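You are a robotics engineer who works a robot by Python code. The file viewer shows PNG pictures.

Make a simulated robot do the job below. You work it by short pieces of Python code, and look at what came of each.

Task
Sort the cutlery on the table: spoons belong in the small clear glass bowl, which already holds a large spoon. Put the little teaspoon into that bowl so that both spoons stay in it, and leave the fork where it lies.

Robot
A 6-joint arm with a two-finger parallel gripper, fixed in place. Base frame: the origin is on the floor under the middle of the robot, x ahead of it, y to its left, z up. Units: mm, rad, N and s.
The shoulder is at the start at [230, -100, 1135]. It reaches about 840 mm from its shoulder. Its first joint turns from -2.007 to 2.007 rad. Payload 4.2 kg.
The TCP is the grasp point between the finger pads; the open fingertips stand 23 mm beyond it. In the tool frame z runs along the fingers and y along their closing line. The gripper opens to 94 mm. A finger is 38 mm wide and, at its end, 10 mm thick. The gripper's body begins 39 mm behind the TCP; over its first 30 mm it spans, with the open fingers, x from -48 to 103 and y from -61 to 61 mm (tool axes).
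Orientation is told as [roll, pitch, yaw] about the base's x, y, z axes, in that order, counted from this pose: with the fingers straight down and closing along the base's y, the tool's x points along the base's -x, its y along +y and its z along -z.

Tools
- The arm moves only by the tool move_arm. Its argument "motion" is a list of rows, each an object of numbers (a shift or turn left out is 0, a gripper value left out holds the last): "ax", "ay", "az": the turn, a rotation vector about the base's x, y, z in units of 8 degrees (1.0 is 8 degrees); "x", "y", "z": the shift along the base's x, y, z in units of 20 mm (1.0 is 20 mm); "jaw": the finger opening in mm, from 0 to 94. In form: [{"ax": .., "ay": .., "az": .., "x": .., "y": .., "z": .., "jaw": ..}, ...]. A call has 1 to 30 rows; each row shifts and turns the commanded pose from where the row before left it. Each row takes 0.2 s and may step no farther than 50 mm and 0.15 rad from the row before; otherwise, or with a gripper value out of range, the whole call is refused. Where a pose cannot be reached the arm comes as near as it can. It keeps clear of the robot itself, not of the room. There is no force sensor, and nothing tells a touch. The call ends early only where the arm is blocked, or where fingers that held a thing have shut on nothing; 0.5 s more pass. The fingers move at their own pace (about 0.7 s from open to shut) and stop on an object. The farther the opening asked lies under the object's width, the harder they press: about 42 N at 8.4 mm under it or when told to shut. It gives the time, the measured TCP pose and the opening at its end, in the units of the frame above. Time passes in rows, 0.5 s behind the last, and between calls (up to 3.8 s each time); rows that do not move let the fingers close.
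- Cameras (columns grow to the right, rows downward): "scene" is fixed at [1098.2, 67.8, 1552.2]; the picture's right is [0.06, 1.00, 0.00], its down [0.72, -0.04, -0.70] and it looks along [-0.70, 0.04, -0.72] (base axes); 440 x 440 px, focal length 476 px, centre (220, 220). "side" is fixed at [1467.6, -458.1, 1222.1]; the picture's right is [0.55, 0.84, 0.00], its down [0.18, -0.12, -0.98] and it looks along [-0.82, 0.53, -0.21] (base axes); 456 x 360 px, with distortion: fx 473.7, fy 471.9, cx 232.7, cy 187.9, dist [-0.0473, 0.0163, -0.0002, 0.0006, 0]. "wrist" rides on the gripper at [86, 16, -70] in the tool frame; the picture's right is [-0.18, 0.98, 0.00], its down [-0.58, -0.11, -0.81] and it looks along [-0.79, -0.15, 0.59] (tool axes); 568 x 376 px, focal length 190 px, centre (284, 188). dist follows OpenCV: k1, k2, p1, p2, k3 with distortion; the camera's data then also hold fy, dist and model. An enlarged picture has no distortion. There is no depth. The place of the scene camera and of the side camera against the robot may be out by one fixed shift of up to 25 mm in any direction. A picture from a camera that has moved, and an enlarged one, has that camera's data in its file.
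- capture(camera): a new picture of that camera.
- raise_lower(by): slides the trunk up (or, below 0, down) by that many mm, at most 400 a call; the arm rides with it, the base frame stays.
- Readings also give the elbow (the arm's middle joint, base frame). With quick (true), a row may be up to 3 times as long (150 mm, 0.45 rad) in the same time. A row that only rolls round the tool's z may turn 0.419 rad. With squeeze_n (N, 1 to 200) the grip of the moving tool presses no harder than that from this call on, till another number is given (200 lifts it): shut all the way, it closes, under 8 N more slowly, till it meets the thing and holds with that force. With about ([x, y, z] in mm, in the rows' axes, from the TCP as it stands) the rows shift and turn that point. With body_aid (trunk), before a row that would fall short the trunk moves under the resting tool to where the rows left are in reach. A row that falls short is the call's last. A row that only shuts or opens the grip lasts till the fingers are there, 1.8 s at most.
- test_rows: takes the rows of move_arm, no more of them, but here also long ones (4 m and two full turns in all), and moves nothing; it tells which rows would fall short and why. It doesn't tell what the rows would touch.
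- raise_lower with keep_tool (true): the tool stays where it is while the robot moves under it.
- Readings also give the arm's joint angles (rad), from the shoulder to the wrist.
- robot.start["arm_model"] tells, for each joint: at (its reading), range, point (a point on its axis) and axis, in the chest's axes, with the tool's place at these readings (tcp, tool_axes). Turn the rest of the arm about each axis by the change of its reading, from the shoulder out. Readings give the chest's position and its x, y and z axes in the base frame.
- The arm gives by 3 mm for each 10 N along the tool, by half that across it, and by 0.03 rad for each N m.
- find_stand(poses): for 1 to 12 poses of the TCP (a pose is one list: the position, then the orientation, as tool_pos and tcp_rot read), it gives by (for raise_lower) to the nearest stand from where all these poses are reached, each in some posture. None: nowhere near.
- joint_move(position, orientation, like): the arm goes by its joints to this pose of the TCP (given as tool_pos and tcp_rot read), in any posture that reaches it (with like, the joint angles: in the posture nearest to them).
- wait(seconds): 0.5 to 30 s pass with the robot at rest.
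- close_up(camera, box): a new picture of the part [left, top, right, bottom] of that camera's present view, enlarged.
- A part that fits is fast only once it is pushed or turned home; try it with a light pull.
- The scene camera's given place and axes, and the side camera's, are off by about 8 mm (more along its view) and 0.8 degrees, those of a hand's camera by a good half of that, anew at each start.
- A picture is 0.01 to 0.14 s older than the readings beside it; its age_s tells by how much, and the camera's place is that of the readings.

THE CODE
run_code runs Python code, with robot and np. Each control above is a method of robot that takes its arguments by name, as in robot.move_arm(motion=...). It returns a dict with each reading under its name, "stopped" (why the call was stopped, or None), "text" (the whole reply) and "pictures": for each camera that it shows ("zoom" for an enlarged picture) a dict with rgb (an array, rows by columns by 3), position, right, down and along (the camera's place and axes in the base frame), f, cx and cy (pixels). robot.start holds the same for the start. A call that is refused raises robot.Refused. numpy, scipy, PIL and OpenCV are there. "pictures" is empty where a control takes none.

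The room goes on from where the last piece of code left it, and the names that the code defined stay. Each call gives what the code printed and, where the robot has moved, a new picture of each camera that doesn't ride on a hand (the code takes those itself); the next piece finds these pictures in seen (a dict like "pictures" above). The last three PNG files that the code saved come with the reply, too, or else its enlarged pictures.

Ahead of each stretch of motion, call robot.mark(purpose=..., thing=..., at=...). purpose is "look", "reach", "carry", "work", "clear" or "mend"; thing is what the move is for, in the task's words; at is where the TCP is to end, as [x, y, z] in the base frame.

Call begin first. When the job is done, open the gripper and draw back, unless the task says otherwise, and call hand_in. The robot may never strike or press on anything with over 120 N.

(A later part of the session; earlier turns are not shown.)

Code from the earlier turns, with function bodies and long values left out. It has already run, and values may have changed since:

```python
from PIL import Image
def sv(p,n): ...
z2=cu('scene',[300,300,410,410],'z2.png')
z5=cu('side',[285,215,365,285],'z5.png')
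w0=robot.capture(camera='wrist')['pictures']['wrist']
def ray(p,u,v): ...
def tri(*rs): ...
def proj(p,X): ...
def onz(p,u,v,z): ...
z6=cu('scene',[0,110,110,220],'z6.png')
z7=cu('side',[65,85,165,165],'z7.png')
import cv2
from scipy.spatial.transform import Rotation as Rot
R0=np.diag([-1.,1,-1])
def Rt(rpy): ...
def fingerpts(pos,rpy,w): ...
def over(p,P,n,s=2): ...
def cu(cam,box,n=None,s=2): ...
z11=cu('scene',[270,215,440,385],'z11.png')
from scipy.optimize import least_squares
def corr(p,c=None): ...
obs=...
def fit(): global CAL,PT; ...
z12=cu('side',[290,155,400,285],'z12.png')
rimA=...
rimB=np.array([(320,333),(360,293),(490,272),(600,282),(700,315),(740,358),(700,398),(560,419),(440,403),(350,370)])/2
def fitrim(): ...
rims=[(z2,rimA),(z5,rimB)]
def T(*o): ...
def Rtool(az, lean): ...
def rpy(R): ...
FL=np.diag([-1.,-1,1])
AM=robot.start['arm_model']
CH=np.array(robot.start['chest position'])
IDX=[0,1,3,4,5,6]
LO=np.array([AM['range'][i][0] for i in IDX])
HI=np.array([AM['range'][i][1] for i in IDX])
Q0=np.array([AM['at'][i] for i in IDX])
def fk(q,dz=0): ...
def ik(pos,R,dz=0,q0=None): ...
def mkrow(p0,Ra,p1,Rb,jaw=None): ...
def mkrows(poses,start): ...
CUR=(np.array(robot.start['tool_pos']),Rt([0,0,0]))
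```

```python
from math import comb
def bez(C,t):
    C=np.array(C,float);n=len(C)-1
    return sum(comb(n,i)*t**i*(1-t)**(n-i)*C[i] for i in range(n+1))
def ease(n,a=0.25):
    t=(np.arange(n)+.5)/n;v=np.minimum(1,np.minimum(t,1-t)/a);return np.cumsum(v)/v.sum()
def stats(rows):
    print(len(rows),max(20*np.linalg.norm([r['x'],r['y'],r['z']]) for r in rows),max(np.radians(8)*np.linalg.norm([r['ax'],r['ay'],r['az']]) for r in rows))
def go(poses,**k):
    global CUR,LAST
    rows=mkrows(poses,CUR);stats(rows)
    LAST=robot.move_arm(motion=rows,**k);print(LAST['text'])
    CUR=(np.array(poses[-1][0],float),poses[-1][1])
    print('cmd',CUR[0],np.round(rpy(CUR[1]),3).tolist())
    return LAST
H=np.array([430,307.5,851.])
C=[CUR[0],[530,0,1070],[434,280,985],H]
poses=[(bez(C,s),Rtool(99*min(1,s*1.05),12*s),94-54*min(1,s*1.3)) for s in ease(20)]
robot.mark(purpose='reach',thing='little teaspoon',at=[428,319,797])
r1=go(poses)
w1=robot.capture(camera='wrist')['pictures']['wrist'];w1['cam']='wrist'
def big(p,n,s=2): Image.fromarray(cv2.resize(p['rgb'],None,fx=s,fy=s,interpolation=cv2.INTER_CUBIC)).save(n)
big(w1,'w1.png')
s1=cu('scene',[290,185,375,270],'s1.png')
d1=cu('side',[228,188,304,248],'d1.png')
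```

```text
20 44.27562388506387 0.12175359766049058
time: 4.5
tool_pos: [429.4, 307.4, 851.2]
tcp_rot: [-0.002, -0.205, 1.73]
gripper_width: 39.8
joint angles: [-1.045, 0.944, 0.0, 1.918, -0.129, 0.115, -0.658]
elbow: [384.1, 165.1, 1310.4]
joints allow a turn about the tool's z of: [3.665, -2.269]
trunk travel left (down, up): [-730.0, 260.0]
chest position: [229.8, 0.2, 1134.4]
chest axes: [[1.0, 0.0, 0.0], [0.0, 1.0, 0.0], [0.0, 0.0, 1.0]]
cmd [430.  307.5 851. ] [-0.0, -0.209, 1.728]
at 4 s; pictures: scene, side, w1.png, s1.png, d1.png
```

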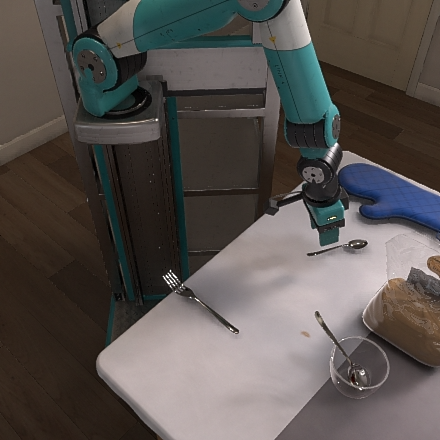

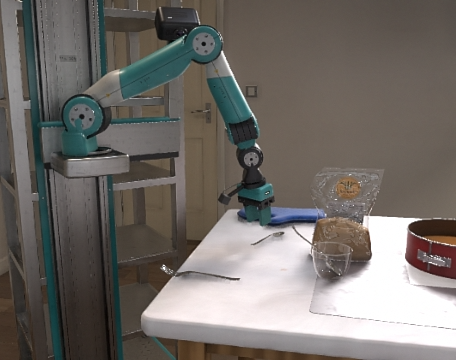

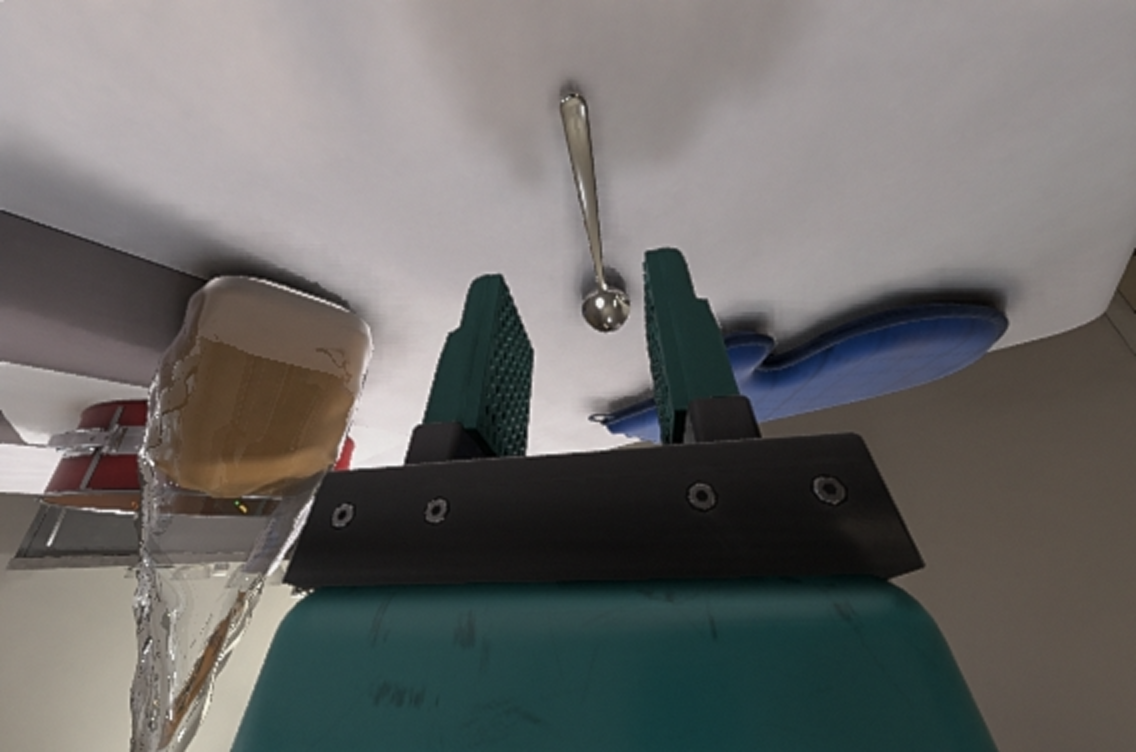

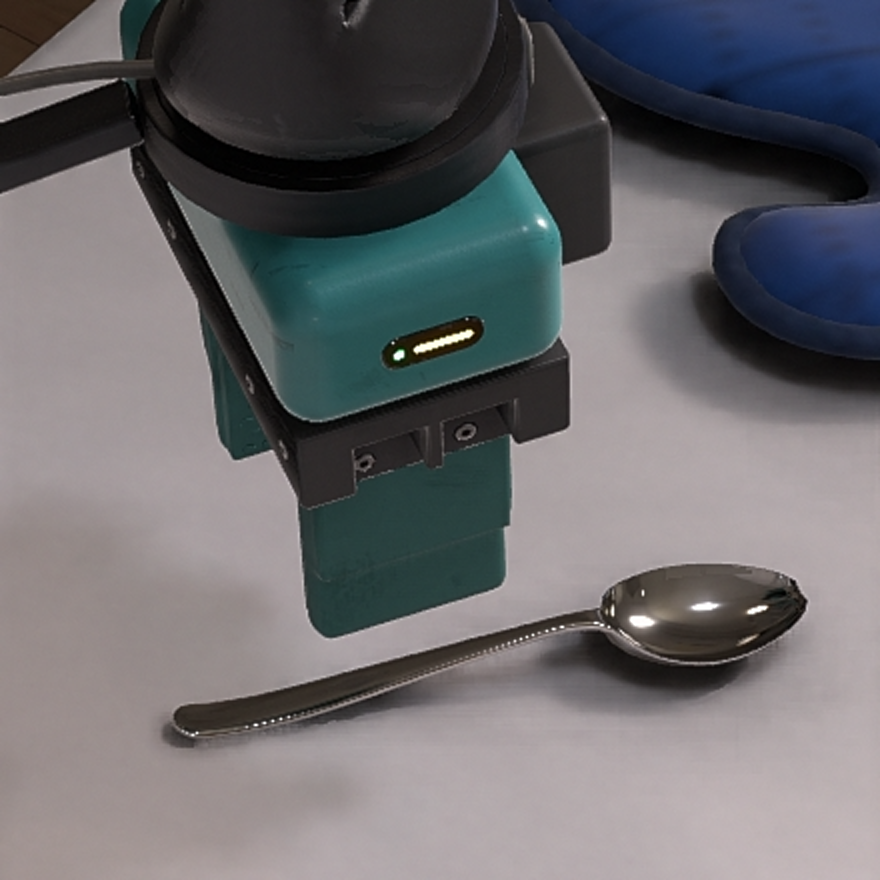

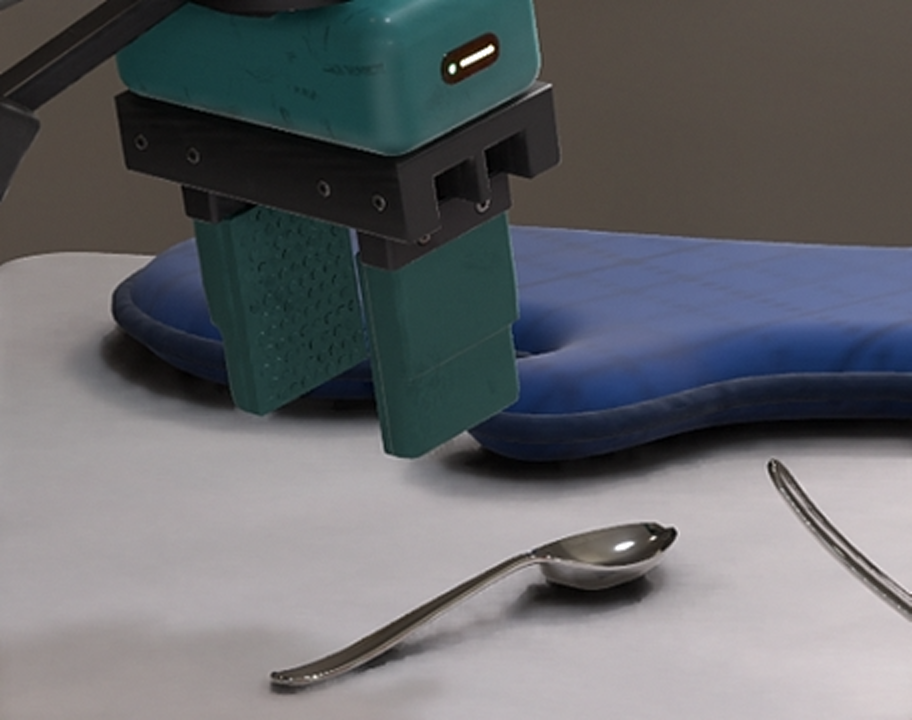

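```python
P1=fingerpts(r1['tool_pos'],r1['tcp_rot'],39.8)
print(P1)
for p in(s1,d1,w1): print((2*proj(corr(p),P1)).round(0).tolist())
w1z=cu('wrist',[200,35,410,175],'w1z.png')
print(2*proj(corr(w1z),np.r_[P1,[PT['hend'],PT['neck'],PT['tip']]]))
over(corr(s1),P1,'a.png');over(corr(d1),P1,'b.png')
```

```text
[[445.4  333.54 832.59]
 [455.28 335.13 832.61]
 [451.3  296.81 824.85]
 [461.18 298.39 824.87]
 [406.1  327.25 832.51]
 [396.23 325.67 832.49]
 [412.   290.52 824.77]
 [402.13 288.94 824.76]]
[[522.0, 534.0], [541.0, 571.0], [336.0, 591.0], [354.0, 628.0], [445.0, 393.0], [427.0, 358.0], [265.0, 448.0], [248.0, 413.0]]
[[504.0, 392.0], [535.0, 401.0], [394.0, 455.0], [425.0, 464.0], [384.0, 357.0], [354.0, 349.0], [274.0, 418.0], [244.0, 409.0]]
[[537.0, 351.0], [511.0, 354.0], [503.0, 266.0], [470.0, 272.0], [648.0, 337.0], [678.0, 333.0], [645.0, 243.0], [683.0, 237.0]]
[[372.25 754.11]
 [301.41 762.92]
 [281.4  527.45]
 [192.4  541.84]
 [670.47 716.99]
 [749.76 707.13]
 [662.07 465.88]
 [764.97 449.23]
 [406.18 -22.97]
 [520.48 574.61]
 [530.92 692.32]]
at 4 s; pictures: w1z.png, a.png, b.png
```

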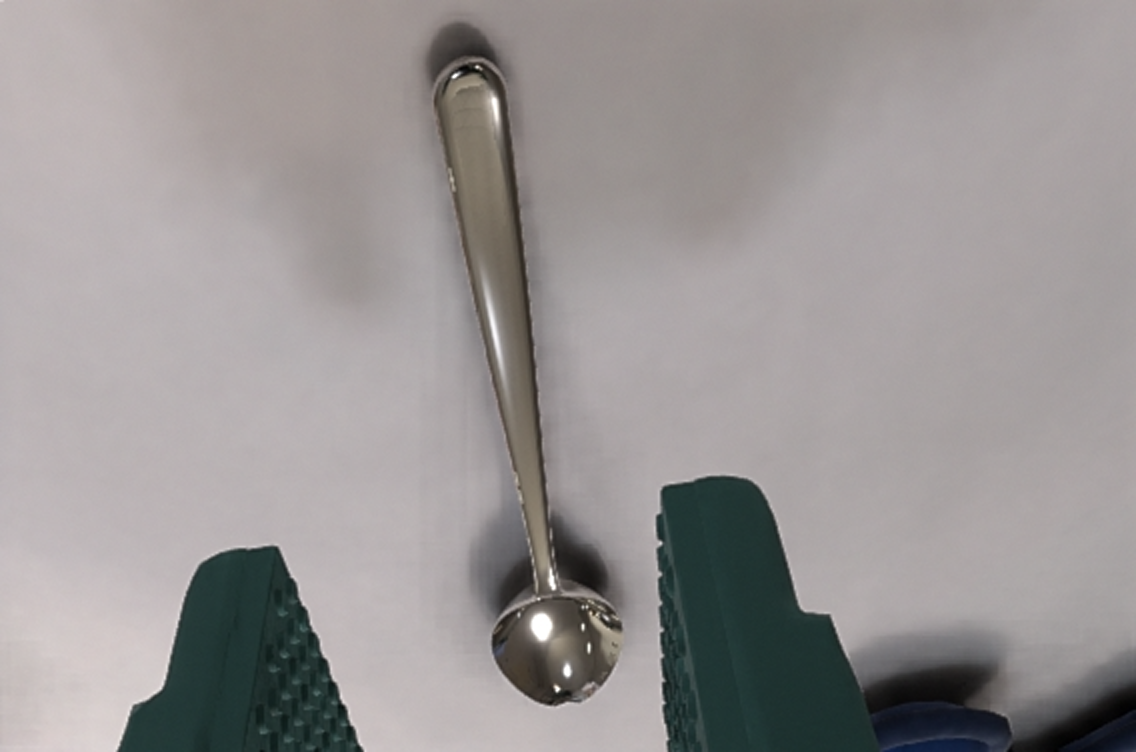

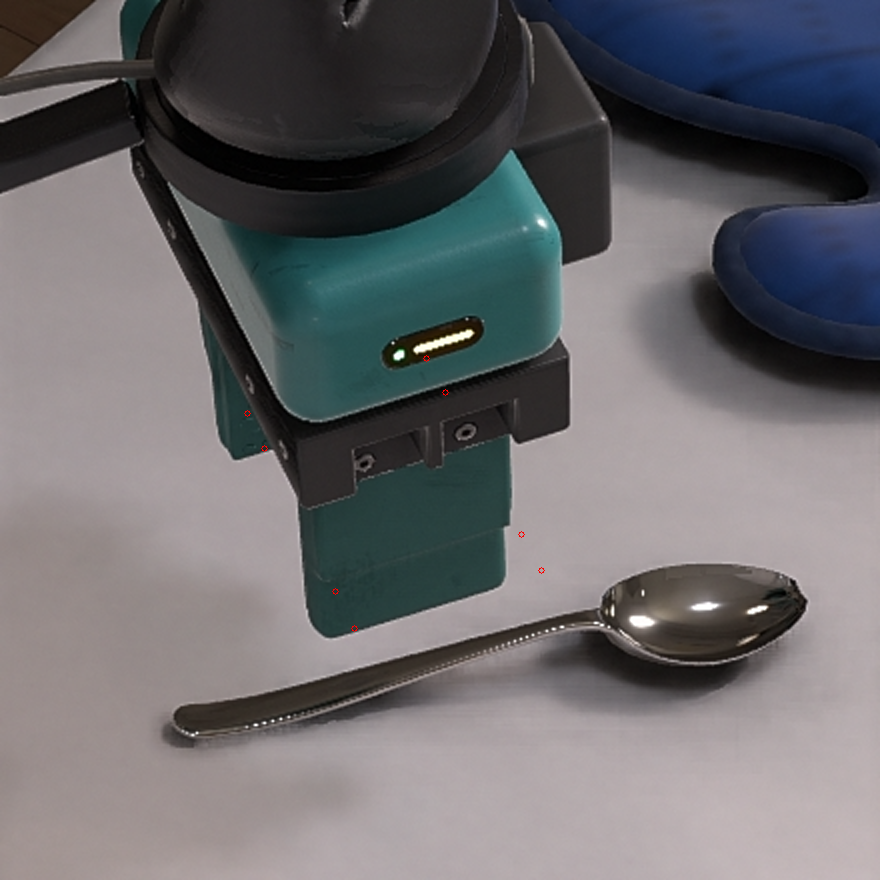

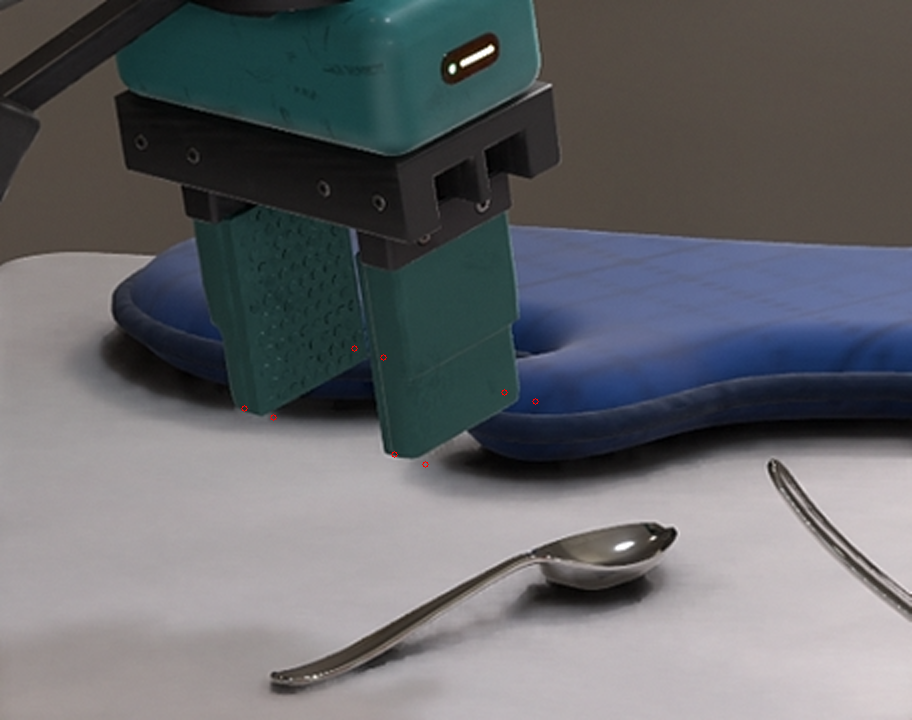

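```python
def pose(r): return (np.array(r['tool_pos']),Rt(r['tcp_rot']),r['gripper_width'])
T0=pose(robot.start);T1=pose(r1)
# tool features: ('s',side x,index) screws, ('f',sx,sy) inner finger-tip corners
tf=[]
def addt(p,Tp,L,s=1):
    for k,u,v in L: tf.append((p,u/s,v/s,Tp,k))
addt(z6,T0,[(('s',-1,2),241.5,223.5),(('s',-1,1),185,225.5),(('f',-1,1),320,370),(('f',-1,-1),40,382),(('f',1,-1),65.5,311)])
addt(z7,T0,[(('s',-1,-2),141,112.5),(('s',-1,-1),183.5,111),(('s',-1,2),323,107),(('f',-1,-1),125,286),(('f',-1,1),342.5,270),(('f',1,1),309.5,262)])
def wpose(p,w):
    A=np.stack([p['right'],p['down'],p['along']],1);A1=np.stack([w1['right'],w1['down'],w1['along']],1)
    D=A@A1.T;return (p['position']+D@(T1[0]-w1['position']),D@T1[1],w)
addt(w0,wpose(w0,94.2),[(('f',1,-1),206,143),(('f',-1,-1),232.5,179),(('f',1,1),375,117.5),(('f',-1,1),364.5,162.5)])
addt(w1,T1,[(('s',1,-2),343,515),(('s',1,-1),436,510),(('s',1,1),702,496),(('s',1,2),829,489),(('f',-1,-1),534,351)],2)
addt(w1z,T1,[(('f',1,-1),278,545),(('f',1,1),662,486)],2)
addt(s1,T1,[(('s',1,-2),283,449),(('s',1,-1),250,384),(('s',1,1),171,229),(('s',1,2),141,170),(('f',1,1),233,460)],2)
addt(d1,T1,[(('s',1,-2),379,203),(('s',1,-1),324,189),(('s',1,1),193,155),(('s',1,2),141,142),(('f',1,1),262,416),(('f',1,-1),385,454)],2)
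obs['hend']+=[(w1z,234.5,28)];obs['tip']+=[(w1z,281,352)];obs['neck']+=[(w1z,273.5,296)]
def tpt(k,w,g):
    if k[0]=='s': return np.array([k[1]*g[0],np.sign(k[2])*g[abs(k[2])],g[3]])
    return np.array([k[1]*g[4],k[2]*(w/2+g[5]),g[6]])
G0=np.array([23,21,39,-47,18.7,0.5,23]);GS=np.array([5,5,5,5,.5,.7,.3])
def fit():
    global CAL,PT,G
    names=list(obs)
    x0=np.r_[CAL,G0,np.concatenate([T(*obs[n])[0] for n in names])]
    sig=np.r_[[5,5,8,.5,.5,.5]*2,[3,3,4,.3,.3,.3],[10,10,10]]
    def e(p,u,v,X,c):
        q=corr(p,c);z=(X-q['position'])@q['along']
        s=np.hypot(0.6,0.5*p['f']/z)
        return (proj(q,X)-[u,v])/s
    def te(x): return [e(p,u,v,Tp[0]+Tp[1]@tpt(k,Tp[2],x[21:28]),x[:21]) for p,u,v,Tp,k in tf]
    def res(x):
        c=x[:21];r=[c/sig,(x[21:28]-G0)/GS]
        for i,n in enumerate(names):
            for p,u,v in obs[n]: r.append(e(p,u,v,x[28+3*i:31+3*i],c))
        return np.concatenate(r+te(x))
    s=least_squares(res,x0,loss='soft_l1',f_scale=2)
    CAL=s.x[:21];G=s.x[21:28];sd=np.sqrt(np.diag(np.linalg.inv(s.jac.T@s.jac)))
    PT={n:s.x[28+3*i:31+3*i] for i,n in enumerate(names)}
    print('cal',CAL,G,'cost',s.cost)
    for i,n in enumerate(names): print(n,PT[n],sd[28+3*i:31+3*i],np.concatenate([e(*o,PT[n],CAL) for o in obs[n]]))
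    print(np.concatenate(te(s.x)))
fit()
RIM=fitrim()
d=PT['tip']-PT['hend'];print(np.linalg.norm(d),np.degrees(np.arctan2(d[1],d[0])))
# handle profile: side-camera rays meet the spoon's upright plane
hh=np.r_[d[:2],0]/np.linalg.norm(d[:2]);nn=np.array([hh[1],-hh[0],0])
def onplane(p,u,v,X,n):
    o,dd=ray(corr(p),u,v);return o+dd*((X-o)@n)/(dd@n)
for u,v in [(272,678),(300,676),(330,667),(360,651),(400,626),(440,601),(480,578),(510,564),(535,556)]:
    X=onplane(d1,u/2,v/2,PT['hend'],nn);print(round((X-PT['hend'])@hh,1),X[2].round(1))
X=onplane(d1,600/2,590/2,PT['hend'],nn);print('head bottom',round((X-PT['hend'])@hh,1),X[2])
```

```text
cal [-2.12  0.09  0.7   1.07 -0.29 -0.26  0.49  1.21  0.33 -0.24  0.23 -0.1
 -4.13 -0.21  1.46  0.02 -0.05  0.01  0.51 -7.33 -6.09] [ 26.35  21.52  39.07 -48.27  18.35   0.92  22.98] cost 19.822454256790454
hend [428.4  282.64 765.3 ] [0.53 0.61 0.76] [-0.51 -0.46  0.22  0.46 -0.15  0.33]
tip [408.18 422.04 772.15] [0.68 0.98 0.76] [ 1.4   0.24 -1.93 -0.12 -0.47 -0.17]
neck [414.23 374.36 775.64] [0.62 0.87 0.75] [-1.48 -0.1   1.22  0.53  0.46  0.78]
Lend [654.63 241.58 884.83] [1.03 1.13 1.17] [-0.45 -0.42  0.63  0.21]
Lneck [714.33 300.46 811.07] [1.03 1.36 1.47] [ 0.55  0.51 -0.82 -0.19]
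stain [623.55 244.2  765.1 ] [1.03 0.99 1.26] [-0.36 -0.34  0.5   0.16]
fend [616.31 118.47 766.42] [0.9  0.77 1.11] [-0.31  0.72 -0.7   0.15  0.89  0.17]
t1 [485.09 -24.58 783.12] [1.35 0.66 1.12] [-0.03 -0.03  0.04  0.02]
t4 [471.55 -10.71 782.82] [1.37 0.68 1.12] [ 0.2   0.19 -0.22 -0.13]
scr [ 609.2  -118.54 1168.25] [0.98 0.48 0.65] [-0.01 -0.01  0.01  0.01]
mat [825.08 147.22 767.92] [1.39 1.45 1.77] [-0.46 -0.36  0.86 -0.84]
[ 0.03  0.26  0.4   0.17  0.04  0.46 -0.38 -0.74  0.21  0.2   0.27 -0.1
  0.13  0.18 -0.06  0.4  -0.62 -0.12 -0.56  0.27  0.55 -0.28  1.79 -0.17
 -0.51  0.97 -0.92 -0.69 -0.64  1.26 -0.14  0.31  0.16  0.11  0.52 -0.48
  0.58 -0.63 -0.37  0.14 -0.54 -0.38 -0.21 -0.67 -0.15 -0.2  -0.21 -0.37
  0.23  0.13  0.13 -0.18  0.61  0.09 -0.1  -0.23 -0.07 -0.31  0.24 -0.18
  0.5  -0.3  -0.36  0.02  0.33 -0.08]
rim [723.34 305.99 838.2   47.16] [0.2  1.52 1.18 0.51 1.6  0.12 0.24 0.38 1.26 1.49 0.16 1.71 2.47 0.74
 1.28 0.7  1.71 1.62 0.36 1.47 0.68 1.42 0.85 1.19]
141.02597725823549 98.2521936740973
-0.1 765.6
9.2 764.0
19.2 763.9
29.3 765.7
42.9 769.0
56.7 772.3
70.6 775.2
81.2 776.5
90.1 776.6
head bottom 114.2 762.4876061127829
at 4 s; pictures: none, as the robot has not moved
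```

```python
Rg=Rtool(98.6,11)
gc=PT['hend']+hh*55;gc[0]-=0.3;gc[2]=767.0
GP=gc-Rg[:,2]*23;print(GP)
off=np.array(r1['tool_pos'])-CUR[0];print(off)
p0=CUR[0].copy()
poses=[(p0+(GP-p0)*s,Rtool(99-.4*s,12-s),40-14*s) for s in [.14,.38,.62,.82,.94,1]]
robot.mark(purpose='reach',thing='little teaspoon',at=GP.tolist())
r2=go(poses)
w2=cu('wrist',[170,10,430,210],'w2.png')
s2=cu('scene',[295,205,375,285],'s2.png')
d2=cu('side',[238,212,298,260],'d2.png')
```

```text
[420.86 332.73 789.58]
[-0.6 -0.1  0.2]
6 16.08658216956742 0.004511464664125902
time: 6.1
tool_pos: [420.9, 333.8, 789.3]
tcp_rot: [0.002, -0.192, 1.72]
gripper_width: 26.8
joint angles: [-1.094, 1.124, 0.0, 1.759, -0.113, 0.103, -0.604]
elbow: [380.4, 190.7, 1253.6]
joints allow a turn about the tool's z of: [3.491, -2.269]
trunk travel left (down, up): [-730.0, 260.0]
chest position: [229.9, 0.3, 1134.4]
chest axes: [[1.0, 0.0, -0.0001], [0.0, 1.0, -0.0001], [0.0001, 0.0001, 1.0]]
cmd [420.86 332.73 789.58] [-0.0, -0.192, 1.721]
at 6 s; pictures: scene, side, w2.png, s2.png, d2.png
```

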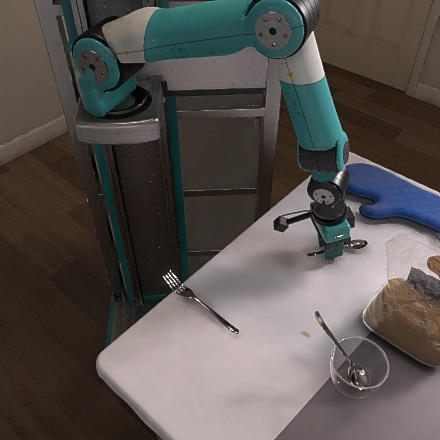

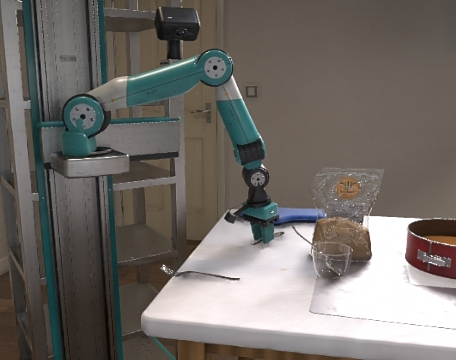

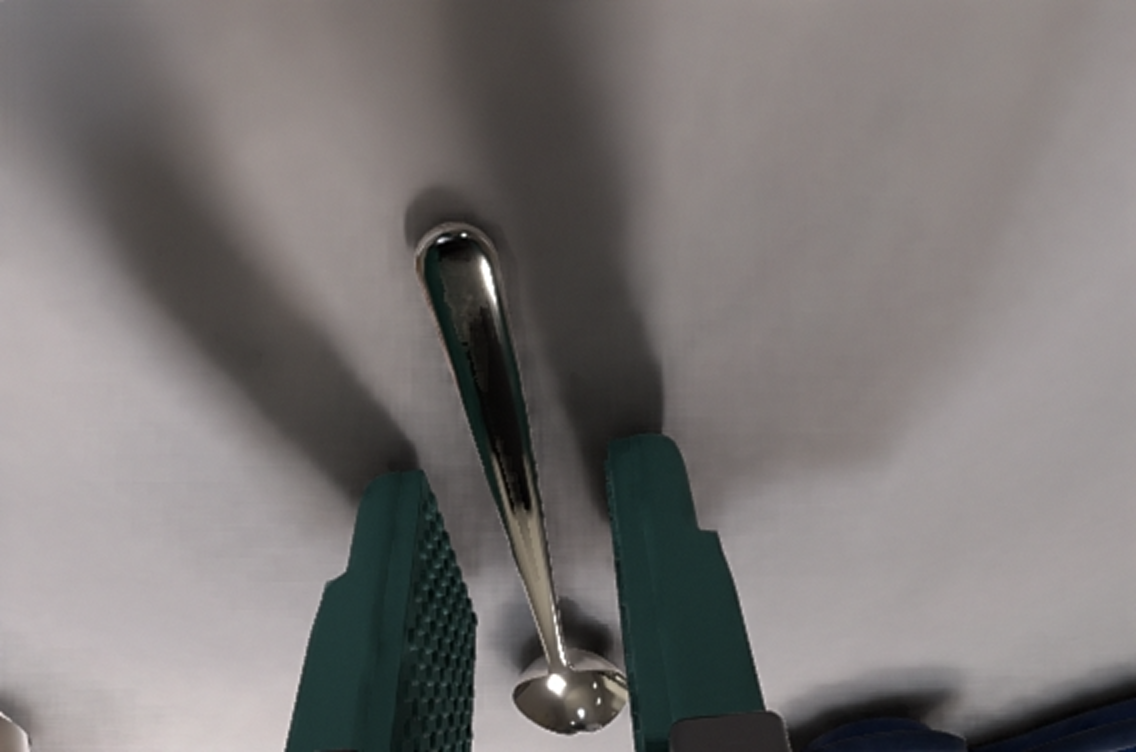

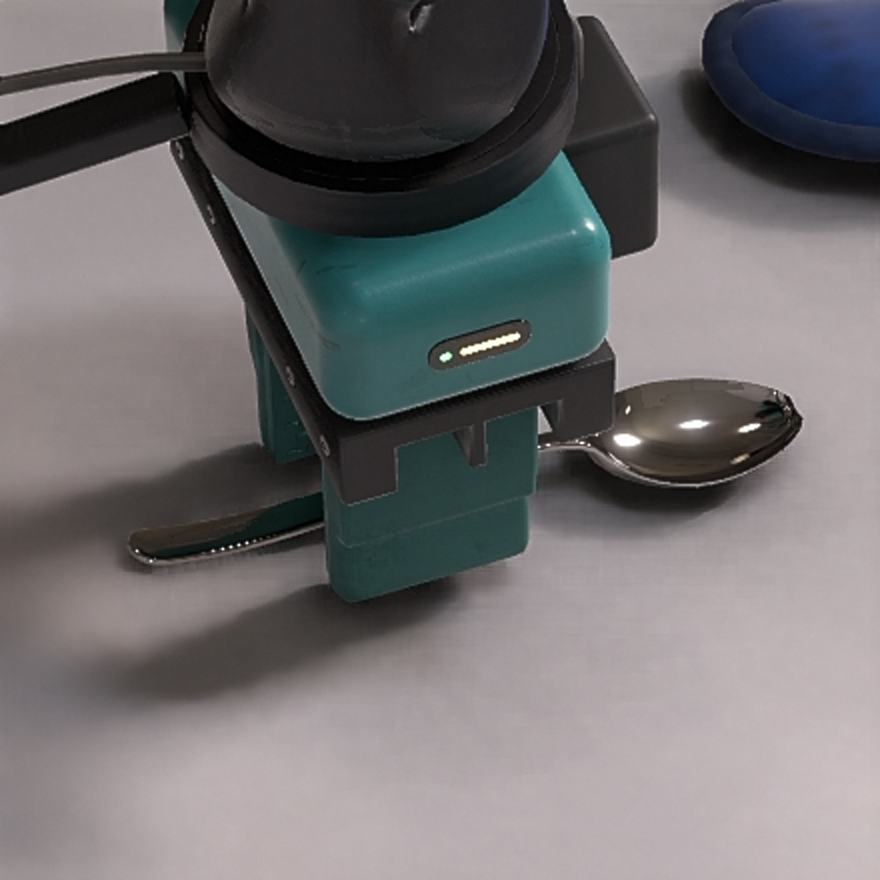

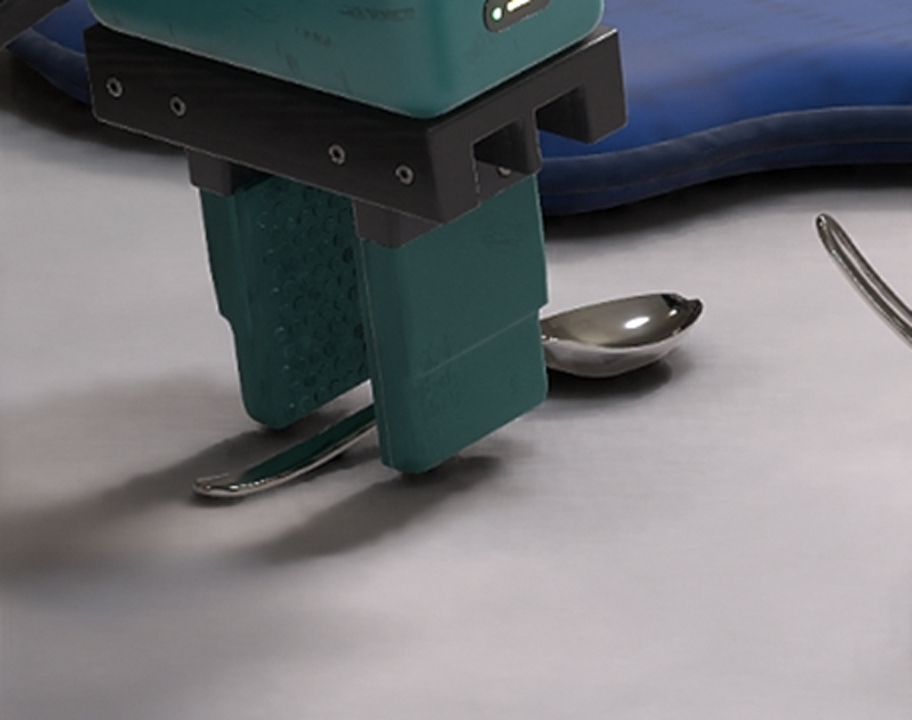

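```python
T2=pose(r2)
addt(d2,T2,[(('s',1,-2),405,174),(('s',1,-1),337,155),(('s',1,1),178,106),(('s',1,2),114,88),(('f',1,1),280,430),(('f',1,-1),383,465)],2)
addt(s2,T2,[(('s',1,-2),325,447),(('s',1,-1),290,377),(('s',1,1),211,213),(('s',1,2),180,149),(('f',1,1),276,464)],2)
addt(w2,T2,[(('f',1,-1),423,470),(('f',1,1),611,441),(('f',-1,-1),476,618)],2)
obs['hend']+=[(w2,225.5,111)];obs['tip']+=[(w2,289,367)];obs['neck']+=[(w2,280,335)]
fit()
d=PT['tip']-PT['hend'];hh=np.r_[d[:2],0]/np.linalg.norm(d[:2]);nn=np.array([hh[1],-hh[0],0])
for u,v in [(272,678),(300,676),(330,667),(360,651),(400,626),(440,601),(480,578),(510,564),(535,556)]:
    X=onplane(d1,u/2,v/2,PT['hend'],nn);print((X-T2[0])@T2[1],X[2].round(1))
for n in('hend','neck','tip'):print(n,(PT[n]-T2[0])@T2[1])
X=onplane(d1,600/2,590/2,PT['hend'],nn);print('head bottom',X[2],fingerpts(r2['tool_pos'],r2['tcp_rot'],26)[:,2].min())
```

```text
cal [-3.31 -0.68  2.16  0.78 -0.14 -0.39  1.63  0.6  -0.31 -0.45  0.25 -0.27
 -4.03 -0.14  1.63  0.06 -0.06  0.07 -0.67 -7.99 -2.79] [ 26.27  21.51  39.08 -48.34  18.22   0.94  23.02] cost 53.22184916188096
hend [428.68 283.5  764.  ] [0.45 0.54 0.7 ] [-1.17 -0.27 -0.08  0.71 -1.12  0.6   0.87  0.41]
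tip [408.22 423.56 771.25] [0.55 0.88 0.69] [ 1.46  0.07 -1.72 -0.79 -1.   -0.01  0.17 -1.05]
neck [414.45 375.63 774.54] [0.49 0.8  0.64] [-1.65  0.11  1.37  0.36 -0.42  0.66  1.21  0.09]
Lend [654.77 242.35 884.97] [1.01 1.08 1.14] [-0.3  -0.28  0.41  0.14]
Lneck [714.73 301.6  811.3 ] [1.02 1.31 1.43] [ 0.62  0.57 -0.93 -0.21]
stain [624.08 245.32 764.78] [1.02 0.95 1.24] [-0.38 -0.35  0.51  0.16]
fend [616.73 119.41 765.82] [0.87 0.74 1.09] [-0.29  0.5  -0.79  0.35  1.02  0.3 ]
t1 [485.75 -23.94 782.08] [1.32 0.63 1.11] [-0.22 -0.21  0.25  0.14]
t4 [472.18 -10.06 781.73] [1.33 0.63 1.1 ] [ 0.02  0.02 -0.02 -0.01]
scr [ 608.99 -118.7  1168.41] [0.97 0.48 0.65] [ 0.08  0.08 -0.09 -0.08]
mat [825.55 147.77 767.82] [1.32 1.37 1.66] [-0.21 -0.17  0.38 -0.37]
[ 0.43  0.64  0.69  0.47  0.26  0.58 -0.54 -0.99 -0.16 -0.07  0.54 -0.09
  0.43  0.2   0.2   0.48 -0.64 -0.09 -0.59  0.4   0.7  -0.42  1.61 -0.01
 -0.79  0.91 -1.06 -0.72 -0.66  0.99 -0.4   0.64 -0.01  0.4   0.49 -0.29
  0.67 -0.48 -0.6   0.03 -0.76 -0.25 -0.37 -0.65 -1.14 -0.79 -1.18 -1.1
 -0.67 -0.85 -0.76 -1.3  -0.75 -1.21 -1.15 -1.4  -1.11 -1.62 -0.7  -1.82
 -0.43 -2.08 -1.64 -1.68 -0.99 -1.45  0.72  2.07  1.08  1.41  1.22  1.2
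  1.68  0.63  0.28  0.92  0.84  1.68  0.58  0.38  1.1   0.68  1.27  1.31
  1.36  1.49  1.28  0.4   1.2  -0.34 -0.46 -0.29  0.59 -0.55]
[54.58 -0.25 14.75] 764.4
[45.74 -0.29 18.16] 762.7
[35.87 -0.34 20.12] 762.7
[25.61 -0.38 20.34] 764.5
[11.62 -0.44 19.69] 767.8
[-2.53 -0.49 19.04] 771.1
[-16.77  -0.55  18.89] 774.0
[-27.42  -0.59  19.62] 775.3
[-36.23  -0.63  21.18] 775.4
hend [54.79 -0.25 15.12]
neck [-38.73   0.11  22.57]
tip [-85.54  -0.87  35.02]
head bottom 761.2054981984621 763.0518977592382
at 6 s; pictures: none, as the robot has not moved
```

```python
GP2=GP+[0.2,0,-1.3]
robot.mark(purpose='reach',thing='little teaspoon',at=GP2.tolist())
r3=go([(GP2,Rg,20),(GP2,Rg,0)],squeeze_n=20)
w3=cu('wrist',[170,10,430,210],'w3.png')
d3=cu('side',[238,212,298,260],'d3.png')
```

```text
2 1.3152946437965438 0.0
time: 7.6
tool_pos: [421.4, 334.3, 788.3]
tcp_rot: [0.001, -0.189, 1.719]
gripper_width: 6.1
joint angles: [-1.098, 1.127, 0.0, 1.754, -0.11, 0.103, -0.6]
elbow: [381.1, 195.0, 1249.6]
joints allow a turn about the tool's z of: [3.491, -2.269]
trunk travel left (down, up): [-730.0, 260.0]
chest position: [229.8, 0.2, 1134.4]
chest axes: [[1.0, 0.0001, 0.0], [-0.0001, 1.0, 0.0], [0.0, 0.0, 1.0]]
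cmd [421.06 332.73 788.28] [-0.0, -0.192, 1.721]
at 8 s; pictures: scene, side, w3.png, d3.png
```

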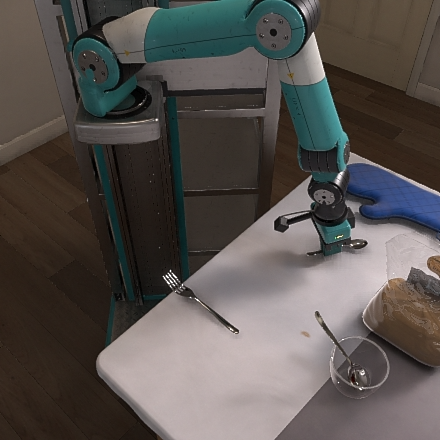

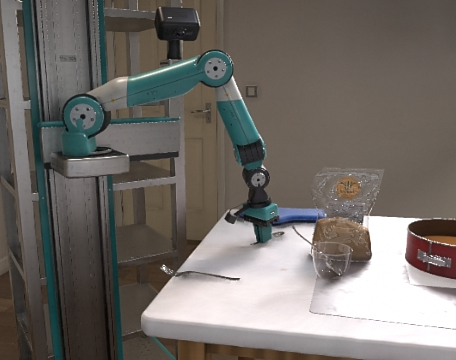

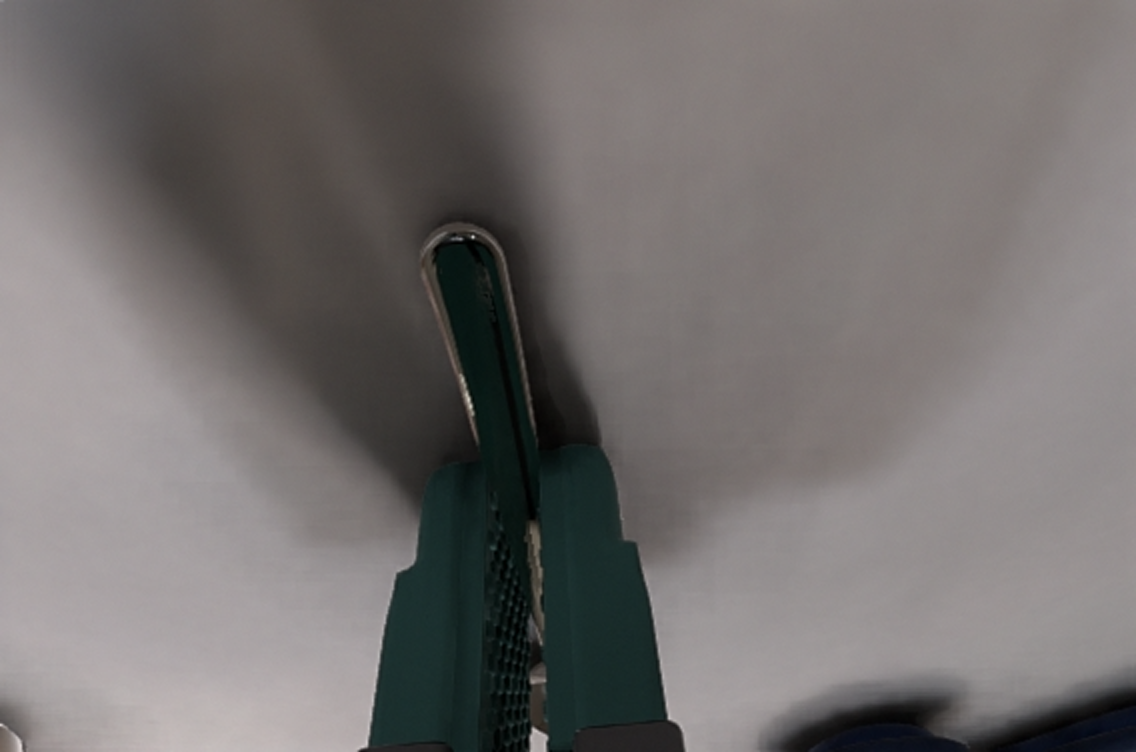

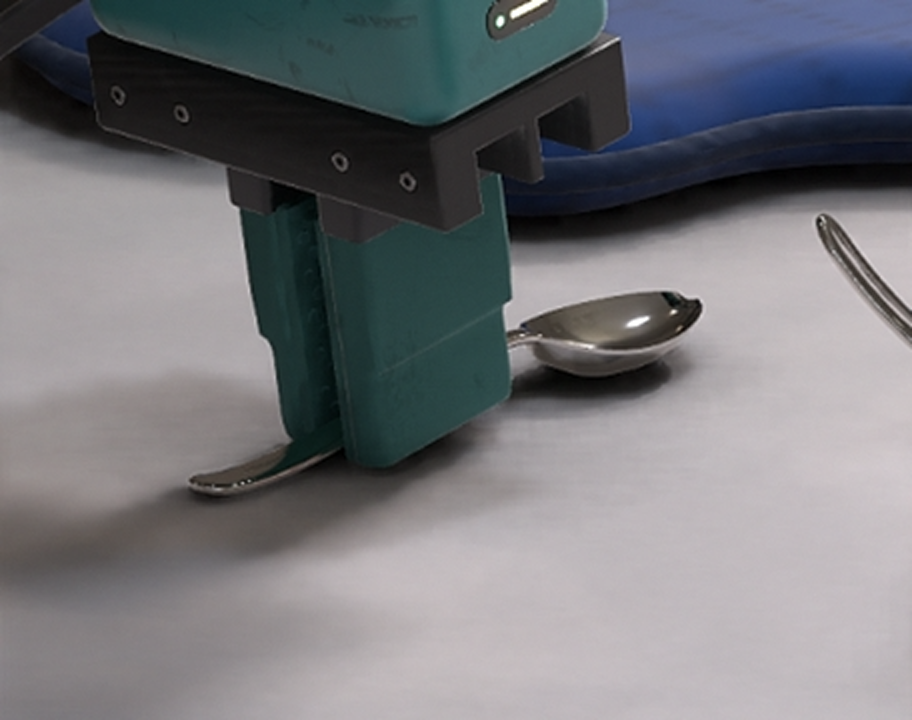

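```python
RIM=fitrim();LT=T((z2,253,367),(z5,312,312))[0];print('Ltip',LT,PT['Lneck'],PT['Lend'])
B1=T((z11,299,72),(z12,128,88))[0];B2=T((z11,377,44),(z12,169,34))[0];B3=T((z11,241,268),(z12,131,265))[0]
B4=onz(corr(z12),336,38,B2[2]);B5=onz(corr(z11),435,394,772);B6=onz(corr(z11),245,282,772)
print(B1,B2,B3,B4,B5,B6)
def tripts(a,b,c,n=25): return np.array([a+(b-a)*i/n+(c-a)*j/n for i in range(n+1) for j in range(n+1-i)])
B7=onz(corr(w1),184,160,775);print(B7)
BAG=np.r_[tripts(B1,B2,B4),tripts(B1,B4,B5),tripts(B1,B5,B6),tripts(B1,B6,B7),tripts(B1,B2,B7)]
LS=np.linspace(PT['Lend'],PT['Lneck'],30)
th=np.linspace(0,2*np.pi,120);RC=np.c_[RIM[0]+(RIM[3]-3)*np.cos(th),RIM[1]+(RIM[3]-3)*np.sin(th),np.full_like(th,RIM[2])]
TIP=np.array([-85.3,-.5,34])
def boxes(w): return {'fing':([-19,-w/2-13,-39],[19,w/2+13,23]),'body':([-28,-52,-92],[28,52,-39]),'box':([-50,-16,-82],[-26,16,-42]),'cam':([20,-10,-110],[105,42,-55]),'wrist':([-42,-50,-225],[42,50,-92]),'head':([-86,-15,20],[-38,15,39])}
def clear(p,R,w=6):
    out={}
    for on,O in(('bag',BAG),('LS',LS),('rim',RC)):
        L=(O-p)@R
        ds={k:np.linalg.norm(np.maximum(0,np.maximum(np.array(a)-L,L-np.array(b))),axis=1).min() for k,(a,b) in boxes(w).items()}
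        k=min(ds,key=ds.get);out[on]=(k,round(ds[k]))
    return out
AZ,LE=200,-62
Rp=Rtool(AZ,LE)
u40=(LT-PT['Lneck']);tipgoal=LT-u40*0.22+[0,0,4];print('tipgoal',tipgoal)
PP=tipgoal-Rp@TIP;print('place',PP,clear(PP,Rp),clear(PP,Rp,22))
HP=PP+[-6,-3,85]
L1=GP2+[1,-4,35]
C=[L1,[432,280,930],[600,205,1030],[715,295,1000],HP]
q=None
def cpose(s): 
    return (bez(C,s),Rtool(98.6+(AZ-98.6)*min(1,s*1.1),11+(LE-11)*s))
for s in ease(22):
    p,R=cpose(s);q,e=ik(p,R,0,q);print(p,(p+R@TIP).round(),q,round(e),clear(p,R))
```

```text
rim [723.63 307.03 838.56  47.19] [0.25 1.49 1.3  0.32 1.39 0.08 0.08 0.11 1.08 1.47 0.1  1.45 2.31 0.8
 1.11 0.17 1.33 1.49 0.59 1.05 0.92 1.14 0.75 1.26]
Ltip [745.28 320.38 774.13] [714.73 301.6  811.3 ] [654.77 242.35 884.97]
[568.09 368.65 950.05] [ 594.28  394.68 1003.74] [605.99 352.52 784.96] [ 690.45  513.17 1003.74] [707.32 465.15 772.  ] [613.11 359.6  772.  ]
[548.23 392.23 775.  ]
tipgoal [738.56 316.25 786.31]
place [748.16 319.21 877.59] {'bag': ('wrist', 51), 'LS': ('wrist', 5), 'rim': ('head', 9)} {'bag': ('wrist', 51), 'LS': ('wrist', 5), 'rim': ('head', 9)}
[422.31 327.65 825.62] [408. 417. 808.] [-1.09  1.02  1.83 -0.11  0.14 -0.62] 0 {'bag': ('body', 91), 'LS': ('wrist', 179), 'rim': ('body', 201)}
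[423.38 324.38 832.63] [407. 413. 813.] [-1.09  1.    1.83 -0.1   0.18 -0.65] 0 {'bag': ('body', 92), 'LS': ('wrist', 178), 'rim': ('body', 201)}
[426.24 318.79 844.23] [405. 405. 821.] [-1.08  0.97  1.84 -0.09  0.23 -0.71] 0 {'bag': ('body', 93), 'LS': ('wrist', 177), 'rim': ('body', 199)}
[432.32 310.87 860.17] [405. 394. 833.] [-1.08  0.93  1.84 -0.06  0.31 -0.79] 0 {'bag': ('body', 92), 'LS': ('body', 173), 'rim': ('body', 197)}
[443.29 300.81 879.96] [409. 380. 847.] [-1.07  0.89  1.84 -0.01  0.4  -0.91] 0 {'bag': ('body', 88), 'LS': ('body', 165), 'rim': ('body', 194)}
[460.77 289.28 902.7 ] [419. 361. 864.] [-1.07  0.84  1.83  0.06  0.5  -1.07] 0 {'bag': ('body', 81), 'LS': ('body', 157), 'rim': ('body', 192)}
[481.82 279.17 923.43] [434. 343. 878.] [-1.06  0.81  1.81  0.15  0.57 -1.24] 0 {'bag': ('body', 72), 'LS': ('fing', 151), 'rim': ('fing', 186)}
[505.54 270.98 941.8 ] [453. 326. 890.] [-1.05  0.79  1.79  0.25  0.61 -1.43] 0 {'bag': ('body', 66), 'LS': ('fing', 129), 'rim': ('fing', 173)}
[531.08 265.09 957.53] [476. 311. 900.] [-1.04  0.78  1.76  0.36  0.62 -1.62] 0 {'bag': ('body', 63), 'LS': ('fing', 111), 'rim': ('fing', 162)}
[557.65 261.71 970.43] [501. 298. 908.] [-1.03  0.78  1.73  0.45  0.59 -1.8 ] 0 {'bag': ('body', 63), 'LS': ('fing', 99), 'rim': ('fing', 153)}
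[584.51 260.93 980.37] [529. 288. 913.] [-1.02  0.79  1.7   0.52  0.54 -1.97] 0 {'bag': ('body', 63), 'LS': ('fing', 94), 'rim': ('head', 139)}
[610.99 262.72 987.31] [557. 282. 915.] [-1.    0.8   1.67  0.57  0.46 -2.12] 0 {'bag': ('body', 63), 'LS': ('head', 79), 'rim': ('head', 124)}
[636.45 266.9  991.29] [586. 278. 915.] [-0.98  0.82  1.65  0.6   0.36 -2.25] 0 {'bag': ('body', 65), 'LS': ('head', 62), 'rim': ('head', 110)}
[660.34 273.14 992.43] [615. 278. 913.] [-0.96  0.84  1.63  0.6   0.24 -2.36] 0 {'bag': ('body', 67), 'LS': ('head', 46), 'rim': ('head', 93)}
[682.14 280.99 990.92] [643. 281. 908.] [-0.93  0.86  1.62  0.57  0.11 -2.46] 0 {'bag': ('body', 69), 'LS': ('head', 31), 'rim': ('head', 74)}
[701.4  289.87 987.03] [669. 286. 901.] [-0.9   0.89  1.61  0.53 -0.03 -2.55] 0 {'bag': ('wrist', 69), 'LS': ('head', 32), 'rim': ('head', 59)}
[717.71 299.04 981.12] [693. 293. 893.] [-0.87  0.93  1.6   0.48 -0.17 -2.65] 0 {'bag': ('wrist', 71), 'LS': ('head', 42), 'rim': ('head', 51)}
[728.64 306.17 975.08] [710. 300. 885.] [-0.84  0.95  1.59  0.42 -0.29 -2.72] 0 {'bag': ('wrist', 74), 'LS': ('head', 47), 'rim': ('head', 49)}
[735.51 311.12 969.82] [721. 306. 879.] [-0.84  0.99  1.56  0.44 -0.34 -2.71] 0 {'bag': ('wrist', 71), 'LS': ('head', 51), 'rim': ('head', 47)}
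[739.51 314.15 965.85] [728. 310. 875.] [-0.85  1.02  1.55  0.46 -0.38 -2.7 ] 0 {'bag': ('wrist', 68), 'LS': ('head', 52), 'rim': ('head', 42)}
[741.54 315.73 963.41] [731. 313. 872.] [-0.85  1.03  1.54  0.48 -0.4  -2.69] 0 {'bag': ('wrist', 67), 'LS': ('head', 53), 'rim': ('head', 38)}
[742.16 316.21 962.59] [733. 313. 871.] [-0.85  1.04  1.53  0.48 -0.41 -2.69] 0 {'bag': ('wrist', 66), 'LS': ('head', 53), 'rim': ('head', 37)}
at 8 s; pictures: none, as the robot has not moved
```

```python
b1=cu('scene',[322,330,396,404],'a.png')
b2=cu('side',[305,238,360,281],'b.png')
w3f=robot.capture(camera='wrist')['pictures']['wrist'];w3f['cam']='wrist';big(w3f,'c.png')
```

```text
at 8 s; pictures: a.png, b.png, c.png
```

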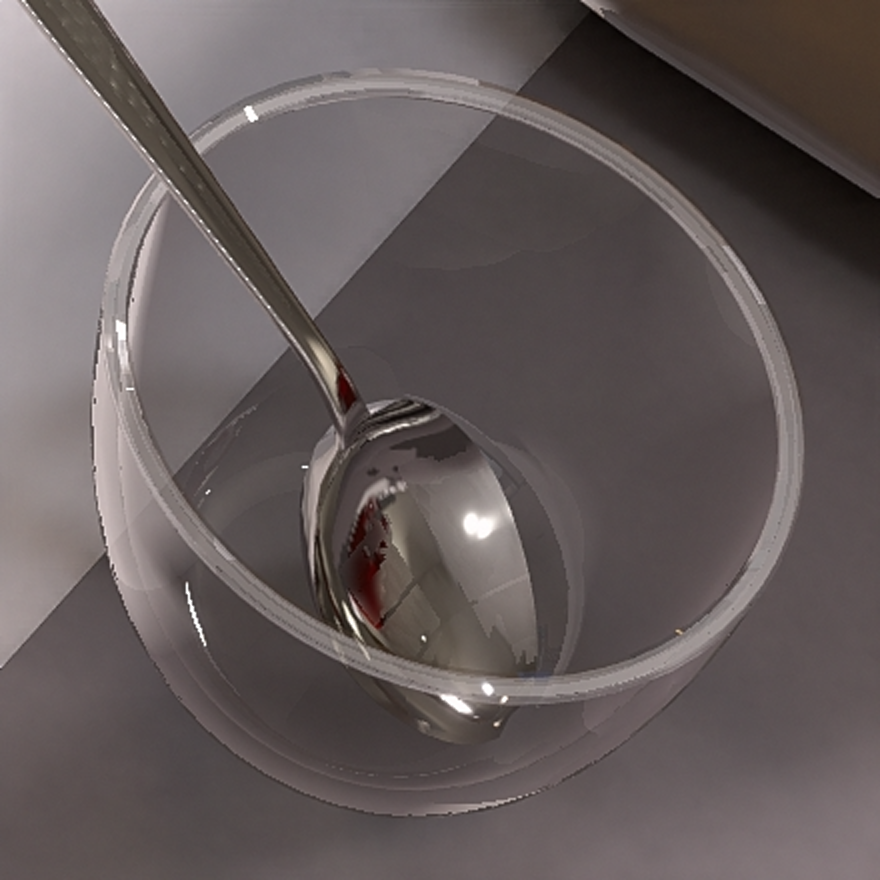

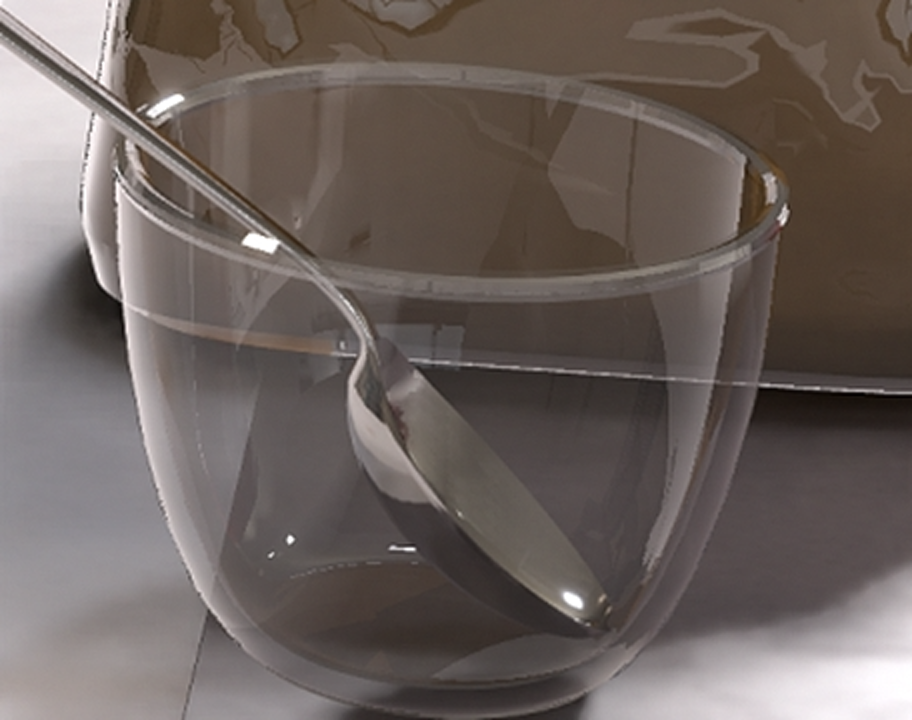

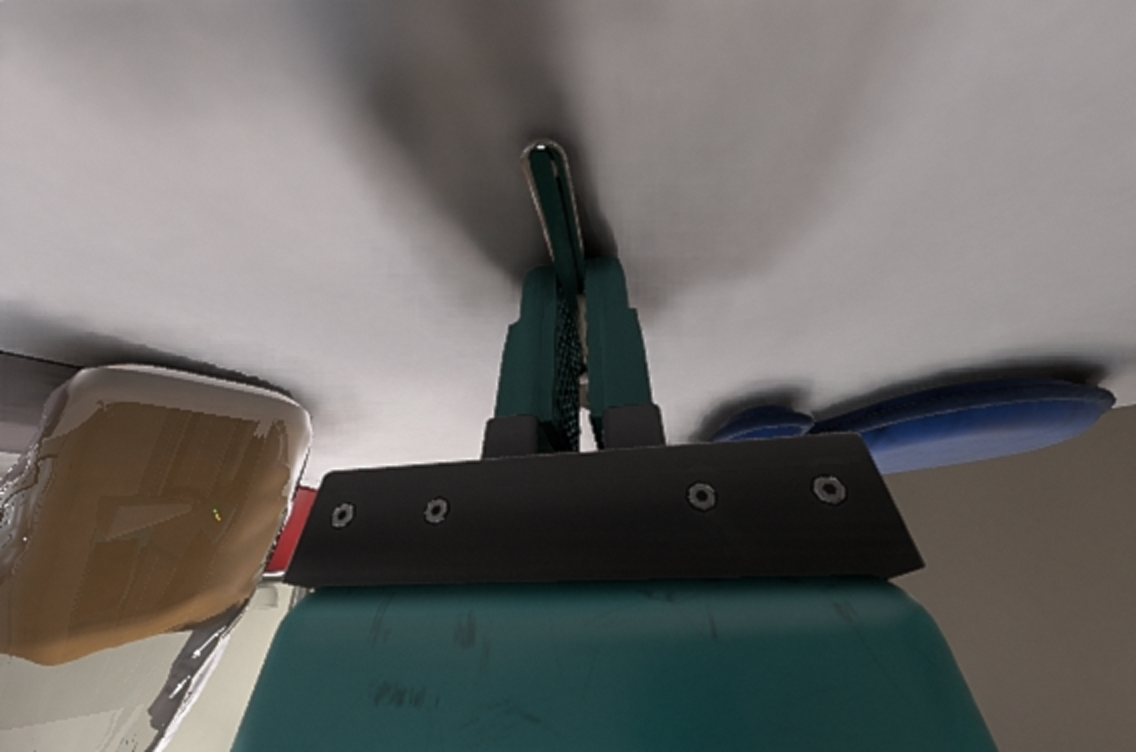

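```python
LN=T((b1,352/2,428/2),(b2,373/2,360/2));LT2=T((b1,488/2,738/2),(b2,606/2,629/2));print(LN,LT2)
hA=np.array([(352,428),(400,396),(450,415),(500,470),(528,560),(538,650),(510,715),(488,738),(430,720),(365,650),(325,570),(320,490)])/2
hB=np.array([(373,360),(385,338),(420,372),(480,437),(550,520),(606,595),(606,629),(550,603),(480,548),(420,475),(385,415)])/2
def ell(x,n=400):
    t=np.linspace(0,2*np.pi,n);R=Rot.from_euler('ZYX',x[3:6],degrees=True).as_matrix()
    return x[:3]+np.c_[x[6]*np.cos(t),x[7]*np.sin(t)*(1-.12*np.cos(t)),0*t]@R.T
def r(x):
    E=ell(x,3000);o=[]
    for p,pts in((b1,hA),(b2,hB)):
        q=proj(corr(p),E);o+=[np.linalg.norm(q-a,axis=1).min() for a in pts]
    return np.r_[o,x[5]/5]
s=least_squares(r,[730,311,792,40,47,1,27,17],diff_step=1e-4);EL=s.x;print(EL,s.fun)
# wall profile from the side picture
cc=np.array([RIM[0],RIM[1],800]);nv=corr(b2)['position']-cc;nv[2]=0;nv/=np.linalg.norm(nv)
for u,v in[(118,200),(128,330),(150,460),(180,560),(210,622),(778,250),(764,370),(735,500),(695,590),(660,640)]:
    X=onplane(b2,u/2,v/2,cc,nv);print(round(np.linalg.norm((X-cc)[:2]),1),round(X[2],1))
```

```text
(array([716.15, 300.92, 809.61]), [0.1, 0.1]) (array([746.23, 319.67, 774.9 ]), [0.3, 0.3])
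[728.19 313.68 790.07  44.11  47.54   2.96  26.77  17.66] [2.44 0.52 1.03 1.71 0.23 0.96 1.92 2.79 0.12 2.07 0.62 1.2  1.77 4.71
 1.6  3.16 0.82 3.45 2.94 3.21 1.87 2.3  1.31 0.59]
46.6 830.9
44.4 811.3
40.4 791.8
35.5 776.9
30.8 767.7
45.3 831.4
44.5 813.4
41.6 793.5
36.9 779.4
32.5 771.3
at 8 s; pictures: none, as the robot has not moved
```

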